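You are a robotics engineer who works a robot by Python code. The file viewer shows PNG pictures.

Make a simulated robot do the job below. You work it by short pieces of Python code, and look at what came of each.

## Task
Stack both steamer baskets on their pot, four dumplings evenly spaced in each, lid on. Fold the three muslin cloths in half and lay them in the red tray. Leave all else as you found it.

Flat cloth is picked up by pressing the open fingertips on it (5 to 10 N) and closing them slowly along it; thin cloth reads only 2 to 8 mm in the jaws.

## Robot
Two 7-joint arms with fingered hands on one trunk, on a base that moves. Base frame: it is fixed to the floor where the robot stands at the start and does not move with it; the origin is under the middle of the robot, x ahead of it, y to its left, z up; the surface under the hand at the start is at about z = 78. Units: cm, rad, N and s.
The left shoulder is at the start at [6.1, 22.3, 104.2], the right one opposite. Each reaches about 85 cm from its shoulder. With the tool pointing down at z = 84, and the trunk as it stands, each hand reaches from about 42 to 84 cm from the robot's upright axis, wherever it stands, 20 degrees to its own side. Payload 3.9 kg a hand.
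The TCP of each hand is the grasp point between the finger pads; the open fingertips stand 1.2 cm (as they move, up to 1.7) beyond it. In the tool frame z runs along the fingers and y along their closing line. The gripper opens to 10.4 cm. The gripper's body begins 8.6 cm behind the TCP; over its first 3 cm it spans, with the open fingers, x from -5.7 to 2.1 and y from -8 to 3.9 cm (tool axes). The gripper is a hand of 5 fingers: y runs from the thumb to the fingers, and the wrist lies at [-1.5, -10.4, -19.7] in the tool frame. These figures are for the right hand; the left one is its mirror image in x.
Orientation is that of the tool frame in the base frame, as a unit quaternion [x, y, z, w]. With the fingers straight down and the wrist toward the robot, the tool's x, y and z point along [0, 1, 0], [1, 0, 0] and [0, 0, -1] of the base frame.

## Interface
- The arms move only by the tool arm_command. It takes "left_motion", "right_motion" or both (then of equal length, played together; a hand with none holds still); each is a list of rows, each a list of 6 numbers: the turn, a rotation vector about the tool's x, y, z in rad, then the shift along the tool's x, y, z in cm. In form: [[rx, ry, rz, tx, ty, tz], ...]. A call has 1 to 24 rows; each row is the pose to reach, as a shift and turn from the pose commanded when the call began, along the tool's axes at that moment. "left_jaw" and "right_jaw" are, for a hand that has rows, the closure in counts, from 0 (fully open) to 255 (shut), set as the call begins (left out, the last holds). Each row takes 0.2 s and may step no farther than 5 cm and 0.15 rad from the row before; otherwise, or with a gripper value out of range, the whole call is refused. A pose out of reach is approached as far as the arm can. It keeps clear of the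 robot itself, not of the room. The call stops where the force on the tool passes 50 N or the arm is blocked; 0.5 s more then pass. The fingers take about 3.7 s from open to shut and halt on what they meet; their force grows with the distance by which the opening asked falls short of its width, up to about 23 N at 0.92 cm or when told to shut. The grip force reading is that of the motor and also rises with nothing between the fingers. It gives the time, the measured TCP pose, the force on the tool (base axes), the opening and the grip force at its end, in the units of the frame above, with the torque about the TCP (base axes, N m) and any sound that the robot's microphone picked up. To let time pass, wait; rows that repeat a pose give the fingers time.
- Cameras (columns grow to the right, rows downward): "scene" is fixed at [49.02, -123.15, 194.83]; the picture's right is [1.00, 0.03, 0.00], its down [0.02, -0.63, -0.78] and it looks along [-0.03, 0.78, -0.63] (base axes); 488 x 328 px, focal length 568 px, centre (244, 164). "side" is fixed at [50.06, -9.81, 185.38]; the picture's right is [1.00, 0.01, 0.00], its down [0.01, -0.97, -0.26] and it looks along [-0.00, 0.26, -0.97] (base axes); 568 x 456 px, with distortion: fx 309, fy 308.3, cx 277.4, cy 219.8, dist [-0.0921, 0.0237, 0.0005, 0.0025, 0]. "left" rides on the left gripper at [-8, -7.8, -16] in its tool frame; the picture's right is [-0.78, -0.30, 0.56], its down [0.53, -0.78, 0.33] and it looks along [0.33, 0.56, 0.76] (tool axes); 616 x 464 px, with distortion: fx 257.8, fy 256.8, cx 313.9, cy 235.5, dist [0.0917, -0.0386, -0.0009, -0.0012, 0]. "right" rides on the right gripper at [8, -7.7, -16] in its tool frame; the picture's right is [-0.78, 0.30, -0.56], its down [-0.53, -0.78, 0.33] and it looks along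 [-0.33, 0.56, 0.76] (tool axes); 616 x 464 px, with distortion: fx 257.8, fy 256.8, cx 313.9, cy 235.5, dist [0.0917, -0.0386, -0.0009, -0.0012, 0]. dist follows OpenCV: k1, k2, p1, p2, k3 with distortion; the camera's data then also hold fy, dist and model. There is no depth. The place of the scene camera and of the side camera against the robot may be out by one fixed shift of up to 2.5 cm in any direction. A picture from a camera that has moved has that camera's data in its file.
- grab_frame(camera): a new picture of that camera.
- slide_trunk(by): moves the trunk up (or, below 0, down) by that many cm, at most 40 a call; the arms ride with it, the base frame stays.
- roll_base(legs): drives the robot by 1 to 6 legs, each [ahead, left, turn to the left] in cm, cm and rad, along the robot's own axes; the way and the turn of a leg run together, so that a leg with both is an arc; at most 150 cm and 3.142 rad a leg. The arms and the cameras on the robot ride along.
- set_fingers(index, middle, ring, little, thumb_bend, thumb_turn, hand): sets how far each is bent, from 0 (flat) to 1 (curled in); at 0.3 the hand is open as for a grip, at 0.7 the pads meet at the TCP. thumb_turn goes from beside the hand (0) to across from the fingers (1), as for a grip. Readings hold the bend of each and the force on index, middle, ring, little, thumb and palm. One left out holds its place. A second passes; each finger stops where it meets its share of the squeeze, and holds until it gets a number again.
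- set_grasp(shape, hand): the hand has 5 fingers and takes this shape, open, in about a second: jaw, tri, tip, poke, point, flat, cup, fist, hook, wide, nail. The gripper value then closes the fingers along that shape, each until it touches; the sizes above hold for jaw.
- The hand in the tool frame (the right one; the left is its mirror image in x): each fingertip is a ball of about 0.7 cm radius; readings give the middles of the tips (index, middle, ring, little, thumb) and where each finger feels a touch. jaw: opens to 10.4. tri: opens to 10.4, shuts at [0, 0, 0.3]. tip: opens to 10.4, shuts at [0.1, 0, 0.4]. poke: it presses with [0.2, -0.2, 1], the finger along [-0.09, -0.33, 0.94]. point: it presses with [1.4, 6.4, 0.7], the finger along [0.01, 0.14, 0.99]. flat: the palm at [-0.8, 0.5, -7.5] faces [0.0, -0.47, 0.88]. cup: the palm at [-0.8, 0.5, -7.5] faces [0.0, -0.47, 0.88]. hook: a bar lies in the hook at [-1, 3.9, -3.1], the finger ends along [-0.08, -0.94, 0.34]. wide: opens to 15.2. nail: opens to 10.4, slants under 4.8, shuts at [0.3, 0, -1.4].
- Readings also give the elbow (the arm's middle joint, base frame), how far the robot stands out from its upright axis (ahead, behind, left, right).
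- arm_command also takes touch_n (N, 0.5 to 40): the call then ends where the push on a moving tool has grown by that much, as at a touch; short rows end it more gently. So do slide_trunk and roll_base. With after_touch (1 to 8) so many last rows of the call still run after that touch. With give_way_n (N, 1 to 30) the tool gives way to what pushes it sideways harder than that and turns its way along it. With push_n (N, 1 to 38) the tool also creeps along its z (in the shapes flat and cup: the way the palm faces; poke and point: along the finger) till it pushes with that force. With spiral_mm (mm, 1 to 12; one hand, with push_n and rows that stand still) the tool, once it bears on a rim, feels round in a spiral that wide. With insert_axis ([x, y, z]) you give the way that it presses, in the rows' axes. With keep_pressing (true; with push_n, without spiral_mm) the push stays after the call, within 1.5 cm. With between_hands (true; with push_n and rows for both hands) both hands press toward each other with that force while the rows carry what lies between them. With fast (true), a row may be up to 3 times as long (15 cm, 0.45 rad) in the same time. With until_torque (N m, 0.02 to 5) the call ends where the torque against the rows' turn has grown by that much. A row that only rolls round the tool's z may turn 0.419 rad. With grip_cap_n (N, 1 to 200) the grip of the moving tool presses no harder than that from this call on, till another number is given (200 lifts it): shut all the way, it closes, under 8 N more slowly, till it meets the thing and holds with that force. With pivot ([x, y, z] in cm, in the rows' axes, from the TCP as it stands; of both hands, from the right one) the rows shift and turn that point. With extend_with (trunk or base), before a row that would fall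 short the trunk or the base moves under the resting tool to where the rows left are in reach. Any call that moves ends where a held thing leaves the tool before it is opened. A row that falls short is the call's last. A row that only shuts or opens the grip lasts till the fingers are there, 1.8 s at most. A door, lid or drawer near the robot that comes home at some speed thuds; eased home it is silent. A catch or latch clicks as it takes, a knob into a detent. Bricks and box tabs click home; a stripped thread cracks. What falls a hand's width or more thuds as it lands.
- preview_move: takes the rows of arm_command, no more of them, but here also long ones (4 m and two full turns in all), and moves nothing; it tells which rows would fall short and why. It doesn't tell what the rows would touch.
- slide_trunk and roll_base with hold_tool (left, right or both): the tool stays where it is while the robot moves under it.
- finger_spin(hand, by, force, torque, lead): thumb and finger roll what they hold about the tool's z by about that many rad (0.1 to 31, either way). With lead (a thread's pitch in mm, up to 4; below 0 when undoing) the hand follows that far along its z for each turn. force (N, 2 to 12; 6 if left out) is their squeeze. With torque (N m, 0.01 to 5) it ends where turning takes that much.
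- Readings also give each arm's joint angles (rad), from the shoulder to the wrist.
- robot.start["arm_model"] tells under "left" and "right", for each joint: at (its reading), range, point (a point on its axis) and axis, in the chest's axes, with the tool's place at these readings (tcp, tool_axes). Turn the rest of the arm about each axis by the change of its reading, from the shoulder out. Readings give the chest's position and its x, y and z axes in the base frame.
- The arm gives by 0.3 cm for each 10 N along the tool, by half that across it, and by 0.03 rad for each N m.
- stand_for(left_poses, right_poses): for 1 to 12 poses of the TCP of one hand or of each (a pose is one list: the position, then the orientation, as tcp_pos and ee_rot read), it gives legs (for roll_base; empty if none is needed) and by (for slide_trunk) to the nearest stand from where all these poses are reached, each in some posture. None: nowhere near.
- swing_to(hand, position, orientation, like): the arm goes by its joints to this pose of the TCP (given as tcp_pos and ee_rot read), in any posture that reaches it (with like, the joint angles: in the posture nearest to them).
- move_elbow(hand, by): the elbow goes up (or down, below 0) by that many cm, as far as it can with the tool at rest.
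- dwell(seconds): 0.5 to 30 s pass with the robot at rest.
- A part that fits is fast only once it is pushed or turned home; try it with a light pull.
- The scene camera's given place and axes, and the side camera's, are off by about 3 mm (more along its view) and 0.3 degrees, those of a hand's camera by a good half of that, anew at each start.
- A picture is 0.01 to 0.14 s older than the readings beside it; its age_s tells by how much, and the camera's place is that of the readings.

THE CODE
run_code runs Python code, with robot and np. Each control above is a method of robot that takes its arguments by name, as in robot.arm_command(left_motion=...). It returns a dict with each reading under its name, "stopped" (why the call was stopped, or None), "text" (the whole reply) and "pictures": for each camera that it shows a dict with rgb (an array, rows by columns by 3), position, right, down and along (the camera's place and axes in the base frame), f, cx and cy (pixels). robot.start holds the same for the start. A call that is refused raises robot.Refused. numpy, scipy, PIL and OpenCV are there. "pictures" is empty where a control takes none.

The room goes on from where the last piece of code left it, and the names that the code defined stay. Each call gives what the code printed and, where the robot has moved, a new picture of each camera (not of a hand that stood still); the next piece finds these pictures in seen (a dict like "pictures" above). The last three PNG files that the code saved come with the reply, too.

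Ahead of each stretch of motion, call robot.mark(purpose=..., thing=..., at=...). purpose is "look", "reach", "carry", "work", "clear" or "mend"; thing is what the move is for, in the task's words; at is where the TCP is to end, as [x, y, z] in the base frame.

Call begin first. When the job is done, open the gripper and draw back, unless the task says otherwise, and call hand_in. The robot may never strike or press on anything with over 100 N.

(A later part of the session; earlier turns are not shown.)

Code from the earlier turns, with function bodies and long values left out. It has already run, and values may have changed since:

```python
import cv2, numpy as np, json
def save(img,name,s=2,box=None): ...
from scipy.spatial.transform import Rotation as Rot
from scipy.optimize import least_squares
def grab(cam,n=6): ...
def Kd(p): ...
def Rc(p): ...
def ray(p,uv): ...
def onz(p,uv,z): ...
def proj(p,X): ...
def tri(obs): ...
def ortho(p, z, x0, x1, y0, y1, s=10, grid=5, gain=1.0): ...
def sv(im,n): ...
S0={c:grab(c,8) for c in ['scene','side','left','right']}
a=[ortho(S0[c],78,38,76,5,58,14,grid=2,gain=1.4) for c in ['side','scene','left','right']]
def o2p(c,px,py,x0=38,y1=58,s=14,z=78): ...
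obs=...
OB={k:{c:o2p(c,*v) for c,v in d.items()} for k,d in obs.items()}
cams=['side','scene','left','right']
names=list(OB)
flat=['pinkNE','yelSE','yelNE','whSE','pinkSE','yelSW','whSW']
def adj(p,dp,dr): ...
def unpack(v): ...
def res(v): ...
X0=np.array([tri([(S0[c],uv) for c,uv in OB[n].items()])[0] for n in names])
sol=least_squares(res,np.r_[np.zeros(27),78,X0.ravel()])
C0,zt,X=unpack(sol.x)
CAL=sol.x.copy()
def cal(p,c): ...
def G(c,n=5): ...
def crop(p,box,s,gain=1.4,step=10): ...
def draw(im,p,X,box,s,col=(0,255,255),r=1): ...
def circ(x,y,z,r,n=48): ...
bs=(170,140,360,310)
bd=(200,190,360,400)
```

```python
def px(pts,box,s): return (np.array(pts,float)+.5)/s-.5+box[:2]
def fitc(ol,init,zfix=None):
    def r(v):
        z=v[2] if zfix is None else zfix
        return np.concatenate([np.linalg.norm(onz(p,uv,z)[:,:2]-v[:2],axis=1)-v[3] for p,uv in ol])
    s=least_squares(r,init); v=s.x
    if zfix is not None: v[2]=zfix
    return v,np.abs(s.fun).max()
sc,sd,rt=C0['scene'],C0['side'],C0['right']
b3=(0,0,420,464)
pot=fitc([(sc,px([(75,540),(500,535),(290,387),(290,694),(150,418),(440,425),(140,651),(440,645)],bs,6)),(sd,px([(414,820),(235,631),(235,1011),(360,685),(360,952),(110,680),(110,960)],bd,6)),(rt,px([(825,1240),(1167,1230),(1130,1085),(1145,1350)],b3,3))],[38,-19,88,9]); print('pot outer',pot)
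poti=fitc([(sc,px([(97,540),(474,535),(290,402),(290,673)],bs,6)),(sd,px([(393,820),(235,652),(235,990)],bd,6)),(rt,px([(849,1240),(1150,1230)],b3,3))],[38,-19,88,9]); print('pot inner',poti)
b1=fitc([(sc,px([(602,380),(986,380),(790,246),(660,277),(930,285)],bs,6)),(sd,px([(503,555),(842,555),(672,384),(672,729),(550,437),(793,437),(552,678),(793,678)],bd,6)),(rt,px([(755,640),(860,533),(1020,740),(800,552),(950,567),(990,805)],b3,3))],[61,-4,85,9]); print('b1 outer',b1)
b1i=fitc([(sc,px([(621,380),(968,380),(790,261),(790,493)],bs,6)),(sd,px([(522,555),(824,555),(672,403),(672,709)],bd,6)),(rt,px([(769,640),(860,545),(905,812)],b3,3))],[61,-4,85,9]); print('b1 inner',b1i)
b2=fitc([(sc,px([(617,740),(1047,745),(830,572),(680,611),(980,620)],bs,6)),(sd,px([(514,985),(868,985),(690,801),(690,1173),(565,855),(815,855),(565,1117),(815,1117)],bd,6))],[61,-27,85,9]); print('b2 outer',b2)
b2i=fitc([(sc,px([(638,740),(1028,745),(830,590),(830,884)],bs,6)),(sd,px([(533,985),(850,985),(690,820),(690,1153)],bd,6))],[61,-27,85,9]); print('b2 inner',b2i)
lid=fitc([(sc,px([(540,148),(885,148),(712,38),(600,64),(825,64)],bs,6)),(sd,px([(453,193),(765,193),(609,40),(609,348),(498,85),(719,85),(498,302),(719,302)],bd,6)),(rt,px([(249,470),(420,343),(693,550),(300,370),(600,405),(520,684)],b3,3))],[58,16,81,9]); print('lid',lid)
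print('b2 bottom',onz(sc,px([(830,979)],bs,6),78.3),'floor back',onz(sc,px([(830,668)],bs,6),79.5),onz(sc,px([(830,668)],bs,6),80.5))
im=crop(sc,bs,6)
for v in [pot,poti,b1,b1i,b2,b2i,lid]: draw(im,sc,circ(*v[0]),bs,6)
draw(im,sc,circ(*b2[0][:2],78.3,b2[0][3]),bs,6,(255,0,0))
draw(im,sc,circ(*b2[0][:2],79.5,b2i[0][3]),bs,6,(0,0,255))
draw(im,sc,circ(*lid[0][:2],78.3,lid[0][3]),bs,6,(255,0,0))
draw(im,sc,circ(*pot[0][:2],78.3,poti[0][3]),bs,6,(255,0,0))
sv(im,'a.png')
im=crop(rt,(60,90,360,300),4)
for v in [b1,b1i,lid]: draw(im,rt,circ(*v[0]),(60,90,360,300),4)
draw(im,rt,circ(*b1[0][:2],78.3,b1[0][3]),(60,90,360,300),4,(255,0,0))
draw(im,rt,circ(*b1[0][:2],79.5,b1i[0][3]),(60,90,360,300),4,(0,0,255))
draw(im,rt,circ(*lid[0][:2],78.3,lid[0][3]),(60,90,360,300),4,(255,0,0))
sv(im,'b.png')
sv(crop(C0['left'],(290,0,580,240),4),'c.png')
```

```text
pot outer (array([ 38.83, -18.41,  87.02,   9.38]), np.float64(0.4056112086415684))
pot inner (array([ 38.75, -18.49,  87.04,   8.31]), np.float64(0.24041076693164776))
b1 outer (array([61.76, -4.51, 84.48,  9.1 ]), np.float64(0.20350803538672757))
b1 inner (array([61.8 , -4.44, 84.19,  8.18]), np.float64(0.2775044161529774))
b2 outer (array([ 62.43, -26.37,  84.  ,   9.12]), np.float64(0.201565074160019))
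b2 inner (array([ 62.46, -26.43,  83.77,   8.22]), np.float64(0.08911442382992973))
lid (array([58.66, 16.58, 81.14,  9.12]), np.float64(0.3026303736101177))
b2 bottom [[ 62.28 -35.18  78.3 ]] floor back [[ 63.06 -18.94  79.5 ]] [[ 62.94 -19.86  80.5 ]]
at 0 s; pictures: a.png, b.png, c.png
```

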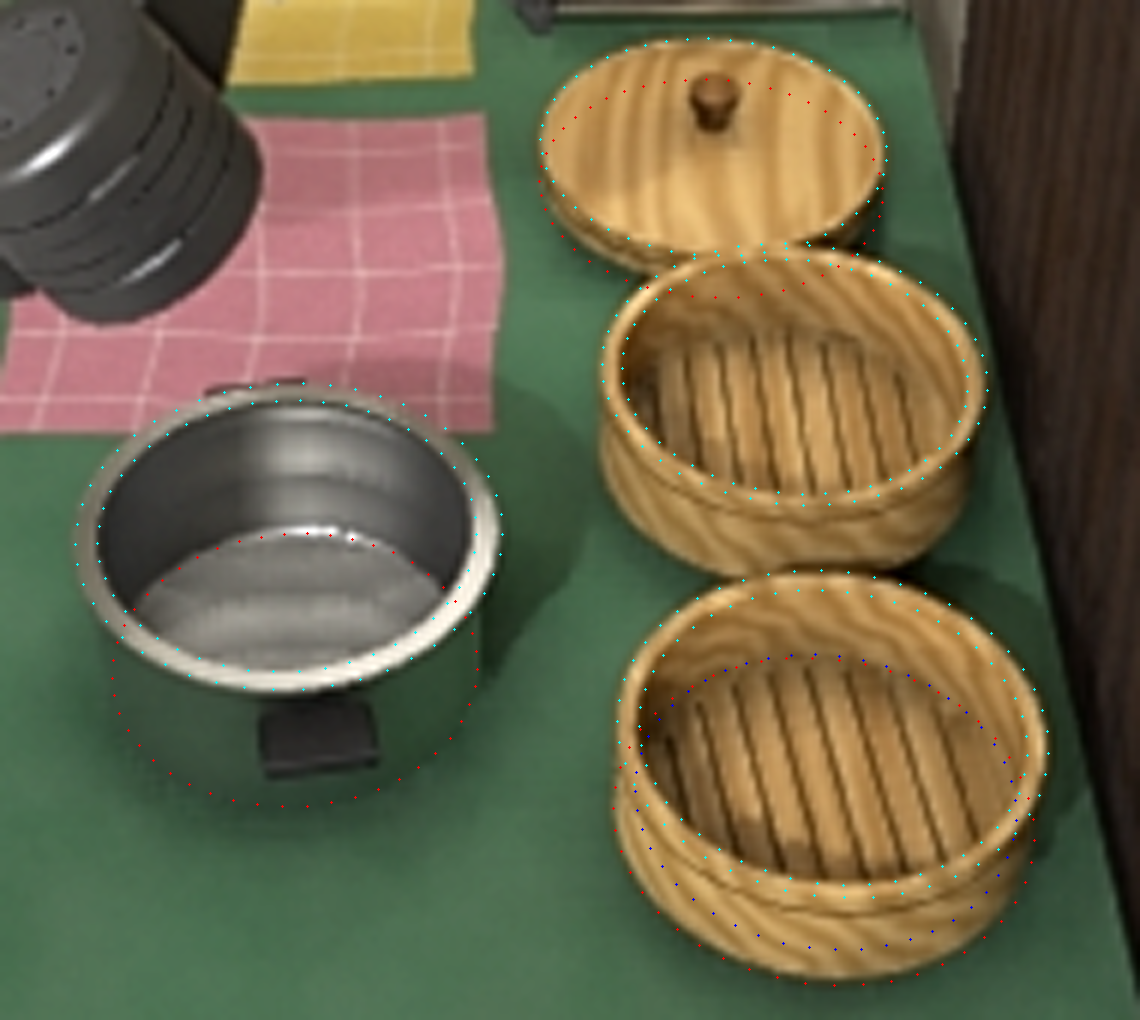

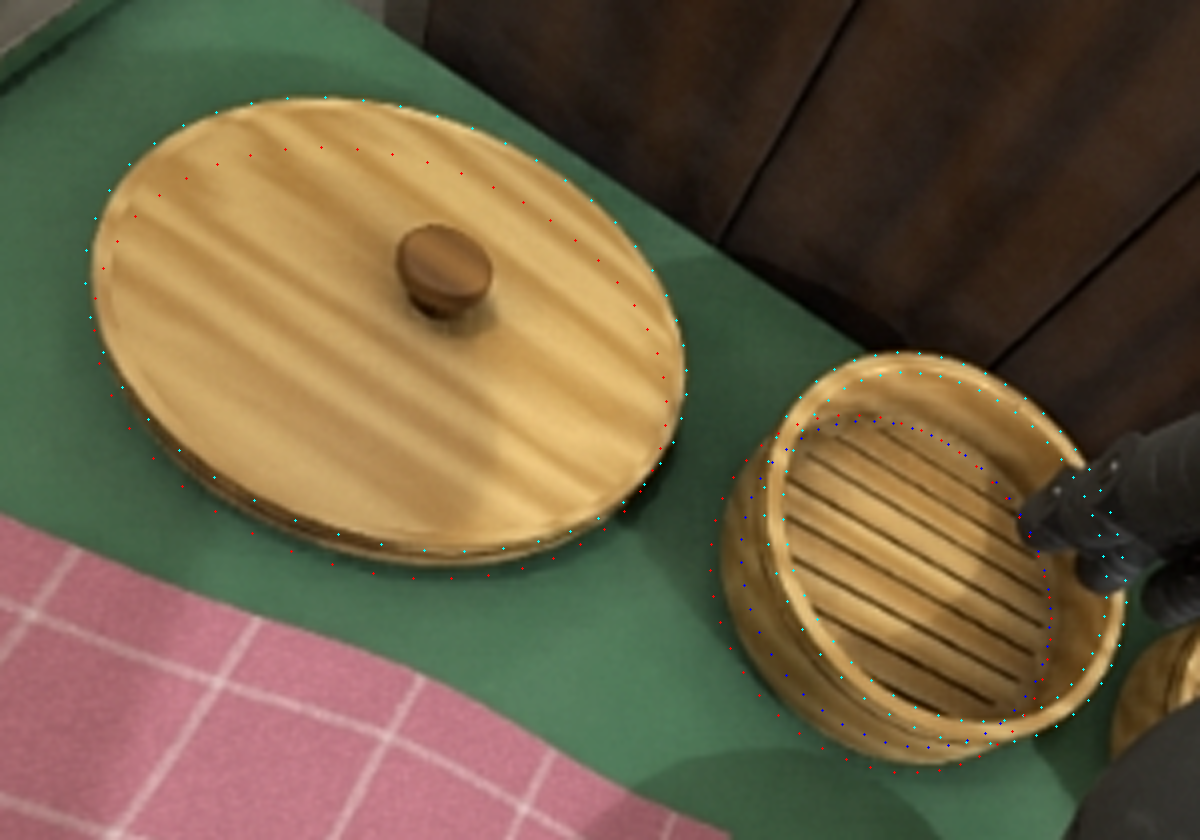

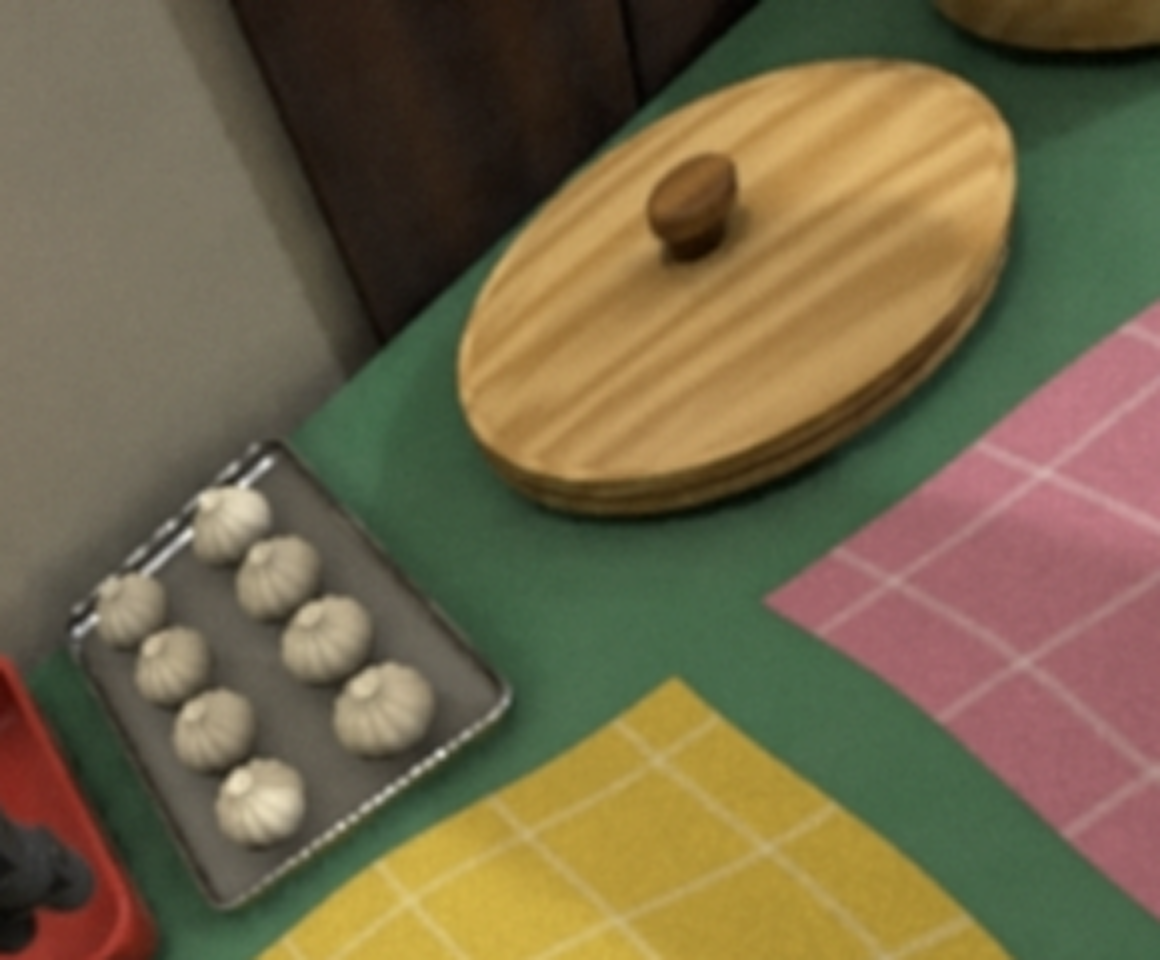

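```python
AM=robot.start['arm_model']
class St: pass
st=St(); st.r=robot.start
def chest(r=None):
    r=r or st.r
    return np.array(r['chest position'],float),Rot.from_matrix(np.array(r['chest axes'],float).T).as_matrix()
def rodr(a,t):
    K=np.array([[0,-a[2],a[1]],[a[2],0,-a[0]],[-a[1],a[0],0]]); return np.eye(3)+np.sin(t)*K+(1-np.cos(t))*K@K
MM={h:dict(at=np.array(AM[h]['at']),P=np.array(AM[h]['point']),A=np.array([np.array(a)/np.linalg.norm(a) for a in AM[h]['axis']]),tcp=np.array(AM[h]['tcp']),R=Rot.from_matrix(np.array(AM[h]['tool_axes']).T).as_matrix(),rng=np.array(AM[h]['range'])) for h in('left','right')}
def fk(h,q,ch=None):
    m=MM[h]; cp,cR=ch or chest(); R=cR.copy(); t=cp.copy(); pts=[]; ax=[]
    for i in range(7):
        pts.append(R@m['P'][i]+t); ax.append(R@m['A'][i])
        Ri=rodr(m['A'][i],q[i]-m['at'][i]); t=t+R@(m['P'][i]-Ri@m['P'][i]); R=R@Ri
    return R@m['tcp']+t,R@m['R'],np.array(pts),np.array(ax)
def ik(h,p,R,q0,ch=None,w=0.05):
    m=MM[h]; lo,hi=m['rng'].T; q0=np.clip(q0,lo+.03,hi-.03)
    def r(q):
        a,b,_,_=fk(h,q,ch); return np.r_[a-p,20*Rot.from_matrix(b@R.T).as_rotvec(),w*(q-q0)]
    s=least_squares(r,q0,bounds=(lo+.02,hi-.02),max_nfev=60)
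    return s.x,np.linalg.norm(s.fun[:6])
def Rd(yaw,pitch=0,roll=0):
    # fingers down; yaw(deg)=heading of tool y (thumb->fingers); pitch>0 tips the fingers forward (wrist goes back and down)
    R0=np.array([[0,1,0],[1,0,0],[0,0,-1.]]).T
    return Rot.from_euler('z',yaw,degrees=True).as_matrix()@Rot.from_euler('y',-pitch,degrees=True).as_matrix()@Rot.from_euler('x',roll,degrees=True).as_matrix()@R0
for h in('left','right'):
    a,b,pts,ax=fk(h,st.r[h+'_joint angles']); print(h,a,pts[[1,3,5]],np.linalg.norm(pts[3]-pts[1]),np.linalg.norm(pts[5]-pts[3]))
sv(crop(sd,(0,0,400,456),3,1.6),'a.png'); sv(crop(sc,(0,0,488,328),2.5,1.5),'b.png')
```

```text
left [ 30.21  42.36 101.26] [[  6.09  22.3  104.24]
 [ -0.01  54.34 100.57]
 [ 19.78  43.85 120.99]] 32.82699016113667 30.306656219658745
right [ 43.51  -0.17 103.39] [[  6.09 -22.3  104.24]
 [ 33.88 -31.65 119.  ]
 [ 33.09  -1.64 123.14]] 32.82576578680145 30.304303182784754
at 0 s; pictures: a.png, b.png
```

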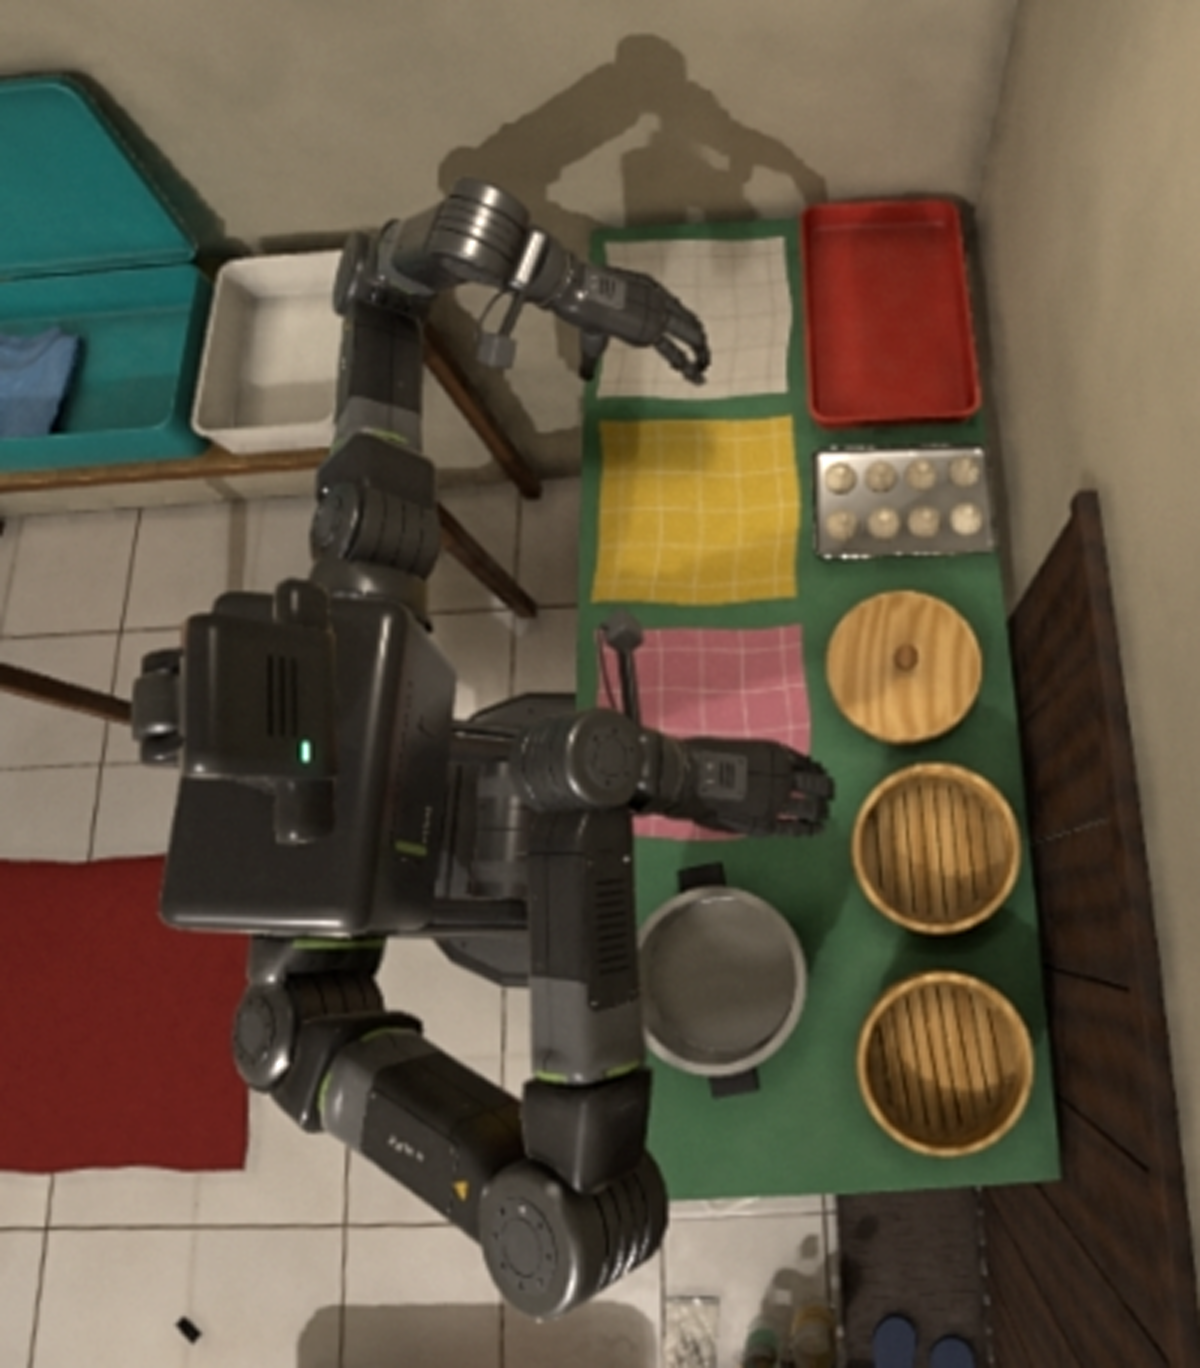

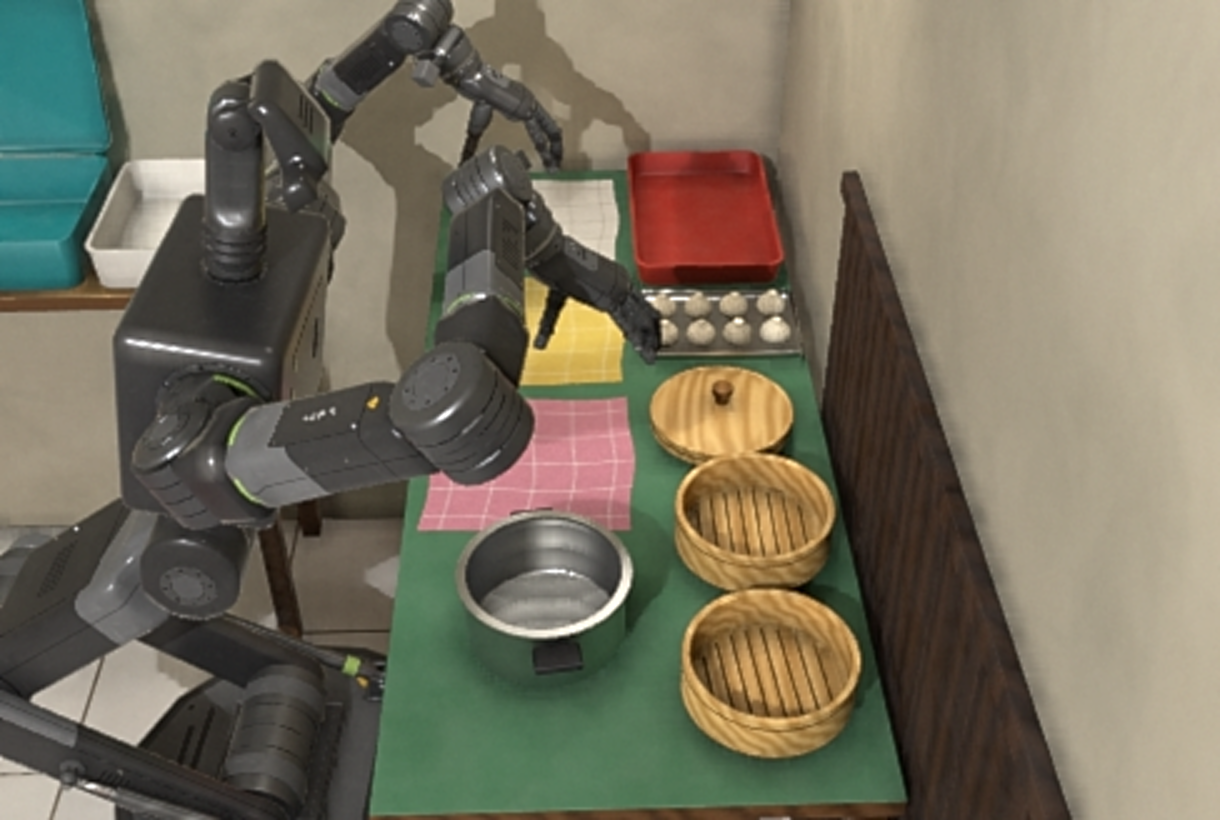

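```python
B=(0,0,0,0)
print('side table legs',onz(sd,px([(530,615),(534,497)],B,3),0), onz(sc,px([(292,635),(312,532)],B,2.5),0))
print('wall/floor',onz(sd,px([(140,510),(480,482)],B,3),0))
print('bin corner',tri([(sd,px([(196,428)],B,3)[0]),(sc,px([(88,245)],B,2.5)[0])]))
print('board top',tri([(sd,px([(1085,492)],B,3)[0]),(sc,px([(851,173)],B,2.5)[0])]))
print('table corners',onz(sd,px([(1058,1178),(593,230),(578,690),(1008,625)],B,3),78.2),onz(sc,px([(371,812),(905,802)],B,2.5),78.2))
print('base',onz(sd,px([(530,693),(470,712),(530,985),(440,955)],B,3),22))
for n,a,b in [('trayNW',(806,206),(630,154)),('trayNE',(958,202),(758,153)),('traySW',(812,418),(637,265)),('traySE',(976,412),(781,261))]:
    print(n,tri([(sd,px([a],B,3)[0]),(sc,px([b],B,2.5)[0])]))
cp,cR=chest()
for by in (-8,-12,-15):
  for bx in (0,):
    ch=(cp+[bx,by,0],cR)
    print('base',bx,by)
    for nm,c in [('b1',(61.8,-4.5,82)),('b2',(62.4,-26.4,82)),('pot',(38.8,-18.4,91)),('pot2',(38.8,-18.4,99))]:
        o=[]
        for h,sg in(('left',1),('right',-1)):
            q,e=ik(h,np.array(c)+[0,8.6*sg,0],Rd(-90*sg),np.array(st.r[h+'_joint angles']),ch)
            pts=fk(h,q,ch)[2]
            o.append('%s e%.2f q%s el%s'%(h,e,q,pts[3]))
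        print(' ',nm,*o)
```

```text
side table legs [[-14.12  47.87   0.  ]
 [-16.12  75.18   0.  ]] [[-14.77  49.25   0.  ]
 [-16.45  76.18   0.  ]]
wall/floor [[-109.12   72.4     0.  ]
 [ -28.81   78.83    0.  ]]
bin corner (array([-30.6 ,  45.17,  85.57]), [array([-0.8, -0.3]), array([0.7, 0.4])])
board top (array([ 72.56,  24.73, 110.71]), [array([ 0.5, -0.1]), array([-0.5,  0.1])])
table corners [[ 75.01 -39.15  78.2 ]
 [ 15.74  80.11  78.2 ]
 [ 20.03  13.69  78.2 ]
 [ 71.46  22.47  78.2 ]] [[ 23.43 -42.78  78.2 ]
 [ 75.04 -39.94  78.2 ]]
base [[ -4.93  25.94  22.  ]
 [-15.78  22.21  22.  ]
 [ -0.5  -24.99  22.  ]
 [-16.71 -20.59  22.  ]]
trayNW (array([45.66, 80.77, 82.07]), [array([-0.4, -0. ]), array([0.4, 0. ])])
trayNE (array([66.35, 81.72, 82.11]), [array([-0.3,  0. ]), array([ 0.3, -0.1])])
traySW (array([47.32, 47.93, 82.19]), [array([-0.1,  0. ]), array([ 0.1, -0. ])])
traySE (array([67.83, 48.81, 82.7 ]), [array([ 0.3, -0. ]), array([-0.3,  0. ])])
base 0 -8
  b1 left e3.53 q[-1.13  2.55  1.03  1.3   2.55 -0.85 -1.29] el[ 33.5   31.26 110.48] right e4.55 q[ 2.07  0.24 -2.55  1.06 -2.84 -0.87 -1.77] el[ 37.11 -36.87 112.74]
  b2 left e15.40 q[-1.13  2.55  1.13  1.7   2.25 -0.36 -0.86] el[ 33.5   31.18 110.66] right e14.47 q[ 2.23  0.81 -2.55  1.76 -2.15  0.07 -2.98] el[ 27.65 -53.25 113.5 ]
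  pot left e0.62 q[-1.13  2.55  1.48  2.02  1.91 -0.87 -0.2 ] el[ 33.42  31.04 111.34] right e9.71 q[ 1.15  0.63 -0.37  2.28 -1.49  1.99 -2.98] el[ 29.38 -48.94  90.56]
  pot2 left e0.94 q[-1.    2.55  1.57  1.95  2.09 -0.99 -0.23] el[ 32.16  31.03 115.1 ] right e7.84 q[ 1.32  0.63 -0.31  2.16 -1.32  1.99 -2.98] el[ 31.31 -49.1   94.87]
base 0 -12
  b1 left e2.28 q[-1.13  2.55  0.99  1.2   2.61 -0.96 -1.39] el[ 33.49  27.29 110.41] right e3.92 q[ 2.07  0.15 -2.55  1.05 -2.84 -0.84 -1.71] el[ 37.48 -38.01 113.08]
  b2 left e12.80 q[-1.13  2.55  1.12  1.64  2.3  -0.43 -0.93] el[ 33.5   27.19 110.64] right e13.46 q[ 2.24  0.72 -2.55  1.77 -2.06  0.08 -2.98] el[ 29.18 -55.17 114.67]
  pot left e0.00 q[-1.13  2.45  1.49  2.05  1.95 -0.92 -0.28] el[ 31.72  29.7  110.89] right e8.34 q[ 1.17  0.53 -0.43  2.27 -1.56  1.99 -2.98] el[ 30.99 -50.21  89.96]
  pot2 left e0.00 q[-1.13  2.48  1.74  1.96  2.04 -1.16 -0.23] el[ 32.13  28.92 111.53] right e6.43 q[ 1.34  0.53 -0.37  2.15 -1.38  1.99 -2.98] el[ 33.09 -50.27  94.6 ]
base 0 -15
  b1 left e1.55 q[-1.13  2.55  0.95  1.12  2.67 -1.04 -1.46] el[ 33.48  24.33 110.34] right e3.54 q[ 2.07  0.08 -2.55  1.01 -2.84 -0.82 -1.66] el[ 37.68 -38.74 113.05]
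  b2 left e10.97 q[-1.13  2.55  1.11  1.6   2.34 -0.48 -0.99] el[ 33.5   24.2  110.62] right e12.76 q[ 2.25  0.66 -2.55  1.76 -2.01  0.07 -2.98] el[ 30.29 -56.44 115.45]
  pot left e0.00 q[-1.13  2.35  1.48  2.08  1.99 -0.95 -0.36] el[ 29.86  29.09 110.4 ] right e7.33 q[ 1.47  0.79 -0.93  2.3  -1.57  1.5  -2.98] el[ 29.77 -59.34  98.71]
  pot2 left e0.00 q[-1.13  2.39  1.74  1.99  2.07 -1.18 -0.29] el[ 30.42  28.25 111.08] right e5.55 q[ 1.35  0.45 -0.41  2.13 -1.43  1.99 -2.98] el[ 34.27 -50.96  94.41]
at 0 s; pictures: none, as the robot has not moved
```

```python
rng_=np.random.default_rng(0)
def allik(h,p,R,ch=None,n=25):
    lo,hi=MM[h]['rng'].T; out=[]; mid=(lo+hi)/2; half=(hi-lo)/2
    for i in range(n):
        q0=rng_.uniform(lo+.1,hi-.1)
        def r(q):
            a,b,_,_=fk(h,q,ch); return np.r_[a-p,20*Rot.from_matrix(b@R.T).as_rotvec(),0.4*((q-mid)/half)**3]
        s=least_squares(r,q0,bounds=(lo+.02,hi-.02),max_nfev=50)
        if np.linalg.norm(s.fun[:6])<0.15 and not any(np.abs(s.x-o).max()<0.5 for o in out): out.append(s.x)
    out.sort(key=lambda q:-np.min(np.minimum(q-lo,hi-q)))
    return out
def show(h,p,R,ch=None,n=14):
    lo,hi=MM[h]['rng'].T
    for q in allik(h,np.array(p,float),R,ch,n): print('   ',h,q,'margin %.2f'%np.min(np.minimum(q-lo,hi-q)),'elbow',fk(h,q,ch)[2][3])
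import time; t=time.time()
ch=(cp+[0,-12,0],cR)
for nm,c in [('b1',(61.8,-4.5,82)),('b2',(62.4,-26.4,82)),('pot',(38.8,-18.4,91))]:
    print(nm)
    for h,sg in(('left',1),('right',-1)): show(h,np.array(c)+[0,8.6*sg,0],Rd(-90*sg),ch)
print('yaw0'); show('left',(55,15,82),Rd(0),ch); show('right',(55,-30,82),Rd(0),ch)
print(time.time()-t)
```

```text
b1
    left [ 1.68  0.55 -1.52  0.99 -1.03  1.3   1.92] margin 0.71 elbow [ 35.08  25.59 102.39]
    left [ 1.5   0.5  -1.11  0.98  1.79 -1.46 -1.16] margin 0.55 elbow [34.96 24.57 97.89]
    left [ 1.98 -0.31  2.22  0.98 -1.55 -1.6  -2.17] margin 0.09 elbow [ 37.21   1.86 110.41]
    right [ 1.69  0.25 -1.53  0.92 -1.1   1.18  2.12] margin 0.65 elbow [ 38.25 -40.58 102.29]
    right [ 1.55  0.22 -1.19  0.92  1.73 -1.32 -0.97] margin 0.63 elbow [ 37.92 -39.77  98.41]
b2
    left [ 1.68  0.04 -1.51  0.71 -1.12  1.18  2.12] margin 0.44 elbow [ 38.85   9.71 102.2 ]
    left [ 1.58  0.02 -1.21  0.71  1.71 -1.29 -0.98] margin 0.42 elbow [38.55  9.1  99.47]
    right [ 1.69  0.6  -1.53  0.86 -0.98  1.4   1.76] margin 0.61 elbow [ 34.16 -51.23 102.6 ]
    right [ 1.55  0.58 -1.18  0.86  1.89 -1.51 -1.32] margin 0.50 elbow [ 34.14 -50.62  99.34]
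    right [ 1.93 -0.16  2.15  0.86  1.59  1.67  0.94] margin 0.25 elbow [ 38.37 -30.88 109.08]
pot
    left [ 1.67  0.66 -1.26  2.05  1.76 -1.2  -0.19] margin 0.46 elbow [ 33.05  28.98 102.81]
    left [ 2.21  0.66 -1.89  2.05 -1.03  0.77  2.76] margin 0.24 elbow [ 30.61  28.95 115.58]
    left [-0.88  2.49  1.19  2.05  2.16 -0.73 -0.42] margin 0.07 elbow [ 30.27  28.59 116.84]
    left [-0.75  2.55  1.03  2.05 -0.82  0.63  2.6 ] margin 0.02 elbow [ 29.25  27.26 120.17]
    right [ 1.59  1.04 -1.15  2.1   1.96 -1.29 -0.52] margin 0.42 elbow [ 24.16 -61.63 102.19]
    right [ 1.93  1.08 -1.56  2.1  -1.06  1.13  2.54] margin 0.42 elbow [ 23.14 -62.19 107.3 ]
    right [-0.51  2.25  0.7   2.1  -0.61  0.78  2.16] margin 0.31 elbow [ 21.02 -58.89 120.07]
yaw0
    left [ 1.69  1.08 -1.58  1.94 -2.15  1.13 -2.15] margin 0.58 elbow [ 23.41  38.17 103.19]
    left [ 1.47  1.06 -1.31  1.94  0.95 -1.22  0.93] margin 0.58 elbow [23.24 37.97 99.97]
    left [-0.77  2.26  0.66  1.94  1.1  -0.74  1.28] margin 0.30 elbow [ 24.77  34.76 115.65]
    left [ 0.92 -0.37  0.54  1.94  2.76  1.81  2.51] margin 0.03 elbow [28.32 -0.61 82.69]
    right [ 1.77  0.85 -1.68  1.95 -2.2   1.22 -1.9 ] margin 0.56 elbow [ 29.28 -57.53 104.54]
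    right [ 1.51  0.84 -1.35  1.95  0.86 -1.37  1.12] margin 0.56 elbow [ 28.91 -57.33  99.11]
    right [-0.92  2.43  0.87  1.95  1.05 -0.91  1.48] margin 0.13 elbow [ 29.73 -54.43 114.92]
    right [ 0.79 -0.38  0.21  1.95  2.77  1.81  2.81] margin 0.02 elbow [ 25.14 -22.49  80.27]
4.321139097213745
at 0 s; pictures: none, as the robot has not moved
```

```python
from scipy.spatial.transform import Slerp
def Q(R): return [float(x) for x in Rot.from_matrix(R).as_quat()]
def meas(h,r=None):
    r=r or st.r
    return np.array(r[h+'_tcp_pos'],float),Rot.from_quat(r[h+'_ee_rot']).as_matrix()
st.cmd={h:meas(h) for h in('left','right')}
def brief(r,hs=('left','right')):
    print('t',r.get('clock'),'stopped',r['stopped'], [ (k,v) for k,v in r.items() if 'sound' in k or 'heard' in k])
    for h in hs:
        if h+'_tcp_pos' in r: print(' ',h,r[h+'_tcp_pos'],'F',r[h+'_contact_force'],'T',r[h+'_ft_torque'],'w',r[h+'_gripper_width'],'g',r[h+'_grip_force'],'ff',r.get(h+'_finger forces'),'\n    q',r[h+'_joint angles'],'el',r[h+'_elbow'])
def upd(r,resync=()):
    d=dict(st.r); d.update(r); st.r=d; st.last=r
    for h in resync: st.cmd[h]=meas(h)
    return r
def dense(start,wps,blend):
    # polyline with rounded corners; returns positions and rotations at shared parameters
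    Ps=[start[0]]+[np.array(w[0],float) for w in wps]; Rs=[start[1]]
    for w in wps: Rs.append(Rs[-1] if w[1] is None else w[1])
    n=len(wps); sl=Slerp(np.arange(n+1),Rot.from_matrix(np.array(Rs))); Ps=np.array(Ps)
    lin=lambda u:np.array([np.interp(u,np.arange(n+1),Ps[:,k]) for k in range(3)]).T
    u=np.linspace(0,n,200*n+1); X=lin(u)
    for i in range(1,n):
        la,lb=np.linalg.norm(Ps[i]-Ps[i-1]),np.linalg.norm(Ps[i+1]-Ps[i])
        if min(la,lb)<1e-3 or blend<=0: continue
        a,b=min(.5,blend/la),min(.5,blend/lb); m=(u>=i-a)&(u<=i+b); s=((u[m]-(i-a))/(a+b))[:,None]
        X[m]=(1-s)**2*lin([i-a])+2*s*(1-s)*Ps[i]+s*s*lin([i+b])
    return u,X,sl(u)
def plan(W,v=4.0,w=0.135,blend=5,ease=(1,1),hold=0,vend=None):
    D={h:dense(st.cmd[h],wp,blend) for h,wp in W.items()}
    u=next(iter(D.values()))[0]; n=int(round(u[-1]))
    vv=np.array(v if np.ndim(v) else [v]*n,float)[np.minimum(u[:-1].astype(int),n-1)]
    ds=np.zeros(len(u)-1)
    for h,(_,X,R) in D.items():
        ds=np.maximum(ds,np.maximum(np.linalg.norm(np.diff(X,axis=0),axis=1)/vv,(R[1:]*R[:-1].inv()).magnitude()/w))
    s=np.r_[0,np.cumsum(ds+1e-9)]; L=s[-1]
    N=1
    while True:
        wt=np.ones(N)
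        if N>=3:
            if ease[0]: wt[0]=.55
            if ease[1]: wt[-1]=.35; wt[-2]=min(wt[-2],.7)
        if wt.sum()>=L-1e-6: break
        N+=1
    idx=np.minimum(np.searchsorted(s,np.cumsum(wt)/wt.sum()*L-1e-7),len(u)-1); idx[-1]=len(u)-1
    idx=list(idx)+[idx[-1]]*hold
    return {h:[(X[i],R[int(i)].as_matrix()) for i in idx] for h,(_,X,R) in D.items()}
def torows(start,poses):
    p0,R0=start
    return [[float(x) for x in np.r_[Rot.from_matrix(R0.T@R).as_rotvec(),R0.T@(p-p0)]] for p,R in poses]
def run(PL,jaw=None,quiet=False,**kw):
    N=len(next(iter(PL.values()))); i=0
    nch=int(np.ceil(N/24)); sz=int(np.ceil(N/nch))
    while i<N:
        a={h+'_motion':torows(st.cmd[h],P[i:i+sz]) for h,P in PL.items()}
        if jaw is not None and i==0:
            for h in PL:
                j=jaw.get(h) if isinstance(jaw,dict) else jaw
                if j is not None: a[h+'_jaw']=int(j)
        r=upd(robot.arm_command(**a,**kw))
        for h,P in PL.items():
            tgt=P[min(i+sz,N)-1]; m=meas(h)
            off=np.linalg.norm(m[0]-tgt[0])
            st.cmd[h]=m if (r['stopped'] or 'push_n' in kw or off>0.8) else tgt
            if off>0.4 and not r['stopped'] and 'push_n' not in kw: print('  off target',h,m[0]-tgt[0])
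        i+=sz
        if r['stopped']: break
    if not quiet: brief(r,PL.keys())
    return r
def go(W,v=4.0,w=0.135,blend=5,ease=(1,1),hold=0,jaw=None,quiet=False,**kw):
    return run(plan(W,v,w,blend,ease,hold),jaw,quiet,**kw)
def pv(W,**k):
    PL=plan(W,**k); N=len(next(iter(PL.values()))); ids=np.unique(np.round(np.linspace(0,N-1,min(N,24))).astype(int))
    r=robot.preview_move(**{h+'_motion':torows(st.cmd[h],[P[i] for i in ids]) for h,P in PL.items()}); print(N,'rows;',r['text'])
def mark(p,t,at): robot.mark(purpose=p,thing=t,at=[float(x) for x in at])
def J(wd): return int(np.clip(round(255*(1-wd/10.4)),0,255))
YB=76
def rim(h,c,z,r=8.6,yb=None):
    yaw=(yb or YB)*(-1 if h=='left' else 1); a=np.radians(yaw)
    return np.array([c[0]-r*np.cos(a),c[1]-r*np.sin(a),z]),Rd(yaw)
B1=np.array([61.78,-4.48]);B2=np.array([62.45,-26.4]);POT=np.array([38.8,-18.45])
ps={h:[list(map(float,rim(h,c,z)[0]))+Q(rim(h,c,z)[1]) for c,z in[(B1,82),(B1,93),(B2,82),(B2,98),(POT,90),(POT,100)]] for h in('left','right')}
print(robot.stand_for(left_poses=ps['left'],right_poses=ps['right'])['text'])
for c,z in[(B1,92),(B2,82),(B2,98),(POT,90)]:
    print(c,z)
    for h in('left','right'): show(h,*rim(h,c,z),n=10)
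pv({'left':[rim('left',B1,94)]}); pv({'right':[rim('right',B1,94)]})
```

```text
legs: [[15.0, 0.0, 0.0]]
by: 10.0
[61.78 -4.48] 92
    left [ 1.69  0.41 -1.2   1.24  1.72 -1.31 -0.53] margin 0.69 elbow [ 36.89  33.59 103.01]
    left [ 1.95  0.44 -1.68  1.24 -1.03  1.06  2.52] margin 0.48 elbow [ 36.    34.46 110.18]
    right [ 1.68  0.59 -1.19  1.27  1.81 -1.36 -0.66] margin 0.64 elbow [ 34.26 -39.09 102.99]
    right [ 1.91  0.63 -1.61  1.27 -1.04  1.17  2.39] margin 0.61 elbow [ 33.44 -39.9  108.68]
    right [ 2.36 -0.38  2.48  1.27  1.43  1.43  1.18] margin 0.02 elbow [ 32.31 -11.25 120.6 ]
    right [-1.04  2.55  1.19  1.28 -0.77  1.03  2.28] margin 0.02 elbow [ 32.78 -39.15 113.3 ]
[ 62.45 -26.4 ] 82
    left [ 1.69 -0.2  -1.55  0.64 -1.29  0.98  2.55] margin 0.20 elbow [ 37.74  13.75 102.57]
    left [ 1.62 -0.21 -1.33  0.64  1.61 -1.07 -0.57] margin 0.19 elbow [ 37.5   13.49 100.58]
    right [ 1.66  0.86 -1.48  0.94 -1.01  1.36  1.82] margin 0.65 elbow [ 29.   -45.73 102.38]
    right [ 1.49  0.82 -1.11  0.94  1.89 -1.48 -1.26] margin 0.53 elbow [ 29.11 -45.12  99.09]
    right [1.95 0.02 2.1  0.94 1.6  1.66 0.92] margin 0.35 elbow [ 38.38 -24.79 109.61]
[ 62.45 -26.4 ] 98
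    left [ 1.99 -0.29 -1.53  0.43 -1.09  1.23  2.53] margin 0.11 elbow [ 36.    10.94 111.58]
    left [ 1.92 -0.3  -1.25  0.43  1.75 -1.29 -0.59] margin 0.10 elbow [ 36.22  10.71 110.21]
    right [ 1.89  0.77 -1.3   0.81  2.01 -1.68 -1.16] margin 0.32 elbow [ 30.56 -43.81 108.2 ]
    right [2.21 0.07 2.12 0.81 1.43 1.81 1.15] margin 0.19 elbow [ 35.7  -26.23 117.86]
    right [-0.86  2.44  0.83  0.81 -0.4   1.46  1.75] margin 0.13 elbow [ 29.13 -42.41 116.19]
[ 38.8  -18.45] 90
    left [ 1.77  0.31 -1.41  2.01  1.41 -1.11  0.43] margin 0.50 elbow [ 37.91  30.29 105.34]
    left [ 1.92  0.32 -1.56  2.01 -1.66  0.96 -2.69] margin 0.31 elbow [ 37.36  30.65 109.72]
    right [ 1.25  1.44 -0.84  2.15  2.03 -1.28 -0.64] margin 0.36 elbow [ 11.79 -54.59 102.67]
    right [ 1.6   1.46 -1.22  2.15 -1.08  1.23  2.47] margin 0.36 elbow [ 11.46 -54.68 104.14]
    right [ 0.02  2.02  0.09  2.15 -0.65  0.84  2.1 ] margin 0.36 elbow [ 10.38 -51.67 118.28]
    right [-0.25  1.76  0.52  2.15  2.2  -1.06 -0.79] margin 0.36 elbow [ 10.58 -54.32 109.94]
    right [ 2.67 -0.25  2.36  2.15  1.2   1.42  0.42] margin 0.15 elbow [ 26.73 -15.59 128.87]
14 rows; left hand would fall short: row 13, 14 (row 13: joint 1, 2 at its end (1 is at the shoulder); short by 2.8 cm and 0.07 rad; another posture of the arm reaches the last pose; with extend_with the robot looks for a place from which the rows are in reach)
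left fingertips at the last pose, as now bent (base frame): [[60.5, -2.0, 93.7], [62.1, -1.7, 93.6], [63.8, -1.4, 94.0], [65.2, -0.7, 95.9], [58.2, 9.5, 93.8]]
12 rows; right hand would fall short: row 8, 9, 10, 11, 12 (row 8: joint 7 at its end (1 is at the shoulder); short by 0.8 cm and 0.052 rad; another posture of the arm reaches the last pose; with extend_with the robot looks for a place from which the rows are in reach)
right fingertips at the last pose, as now bent (base frame): [[60.5, -7.1, 93.8], [62.1, -7.5, 93.7], [63.8, -7.9, 94.1], [65.2, -8.4, 96.0], [58.2, -18.6, 93.9]]
at 0 s; pictures: scene, side
```

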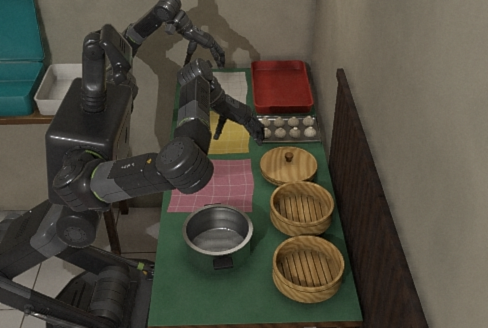

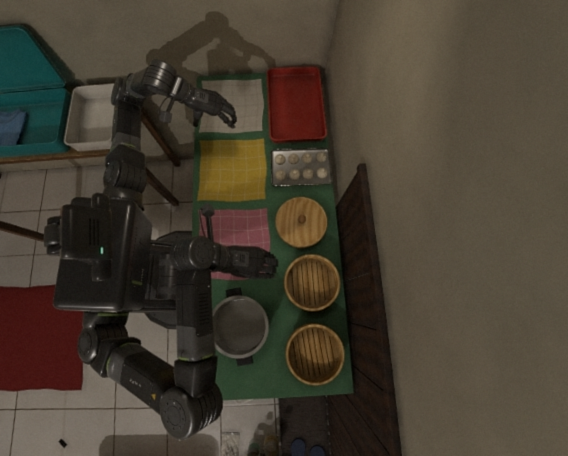

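```python
def sf(L,Rr,base=(0,0,0)):
    f=lambda S:[list(map(float,np.array(p)-base))+Q(R) for p,R in S]
    a={}
    if L:a['left_poses']=f(L)
    if Rr:a['right_poses']=f(Rr)
    return robot.stand_for(**a)['text'].replace('\n',' ')
for base in[(0,0,0),(0,-7,0),(2,-7,0),(0,-10,0)]:
    print(base)
    for c,z in[(B1,82),(B1,96),(B2,82),(B2,92),(POT,90),(POT,99)]:
        print('  ',c,z,'L',sf([rim('left',c,z)],None,base),'R',sf(None,[rim('right',c,z)],base))
    print('   far dumpling',sf([((66.4,42,80),Rd(-70))],None,base))
```

```text
(0, 0, 0)
   [61.78 -4.48] 82 L legs: [] by: -10.0 R legs: [] by: -10.0
   [61.78 -4.48] 96 L legs: [[7.5, 0.0, 0.0]] by: 0.0 R legs: [[7.5, 0.0, 0.0]] by: 0.0
   [ 62.45 -26.4 ] 82 L legs: [[15.0, 0.0, 0.0]] by: 0.0 R legs: [[7.5, -7.5, 0.0]] by: 0.0
   [ 62.45 -26.4 ] 92 L legs: [[7.5, -15.0, 0.0]] by: 0.0 R legs: [[7.5, -7.5, 0.0]] by: 0.0
   [ 38.8  -18.45] 90 L legs: [] by: 10.0 R legs: [] by: 0.0
   [ 38.8  -18.45] 99 L legs: [[0.0, -7.5, 0.0]] by: 0.0 R legs: [] by: 0.0
   far dumpling legs: [[7.5, 15.0, 0.0], [0.0, 0.0, -0.262]] by: 0.0
(0, -7, 0)
   [61.78 -4.48] 82 L legs: [] by: -10.0 R legs: [] by: -10.0
   [61.78 -4.48] 96 L legs: [[7.5, 0.0, 0.0]] by: 0.0 R legs: [[7.5, 0.0, 0.0]] by: 0.0
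   [ 62.45 -26.4 ] 82 L legs: [[7.5, -7.5, 0.0]] by: 0.0 R legs: [[7.5, 0.0, 0.0]] by: 0.0
   [ 62.45 -26.4 ] 92 L legs: [[7.5, -7.5, 0.0]] by: 0.0 R legs: [[7.5, 0.0, 0.0]] by: 0.0
   [ 38.8  -18.45] 90 L legs: [] by: 0.0 R legs: [] by: 0.0
   [ 38.8  -18.45] 99 L legs: [] by: 0.0 R legs: [] by: 0.0
   far dumpling legs: [[7.5, 22.5, 0.0], [0.0, 0.0, -0.262]] by: 0.0
(2, -7, 0)
   [61.78 -4.48] 82 L legs: [] by: 0.0 R legs: [] by: 0.0
   [61.78 -4.48] 96 L legs: [[7.5, 0.0, 0.0]] by: 0.0 R legs: [[7.5, 0.0, 0.0]] by: 0.0
   [ 62.45 -26.4 ] 82 L legs: [[0.0, 0.0, -0.262]] by: 0.0 R legs: [] by: -10.0
   [ 62.45 -26.4 ] 92 L legs: [[7.5, -7.5, 0.0]] by: 0.0 R legs: [[7.5, 0.0, 0.0]] by: 0.0
   [ 38.8  -18.45] 90 L legs: [] by: 0.0 R legs: [] by: 0.0
   [ 38.8  -18.45] 99 L legs: [] by: 0.0 R legs: [] by: 0.0
   far dumpling legs: [[7.5, 15.0, 0.0], [0.0, 0.0, -0.262]] by: 0.0
(0, -10, 0)
   [61.78 -4.48] 82 L legs: [] by: -10.0 R legs: [] by: -10.0
   [61.78 -4.48] 96 L legs: [[7.5, 0.0, 0.0]] by: 0.0 R legs: [[7.5, 0.0, 0.0]] by: 0.0
   [ 62.45 -26.4 ] 82 L legs: [[7.5, -7.5, 0.0]] by: 0.0 R legs: [] by: -10.0
   [ 62.45 -26.4 ] 92 L legs: [[7.5, -7.5, 0.0]] by: 0.0 R legs: [[7.5, 0.0, 0.0]] by: 0.0
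   [ 38.8  -18.45] 90 L legs: [] by: 0.0 R legs: [] by: 0.0
   [ 38.8  -18.45] 99 L legs: [] by: 0.0 R legs: [] by: 0.0
   far dumpling legs: [[7.5, 22.5, 0.0], [0.0, 0.0, -0.262]] by: 0.0
at 0 s; pictures: scene, side
```

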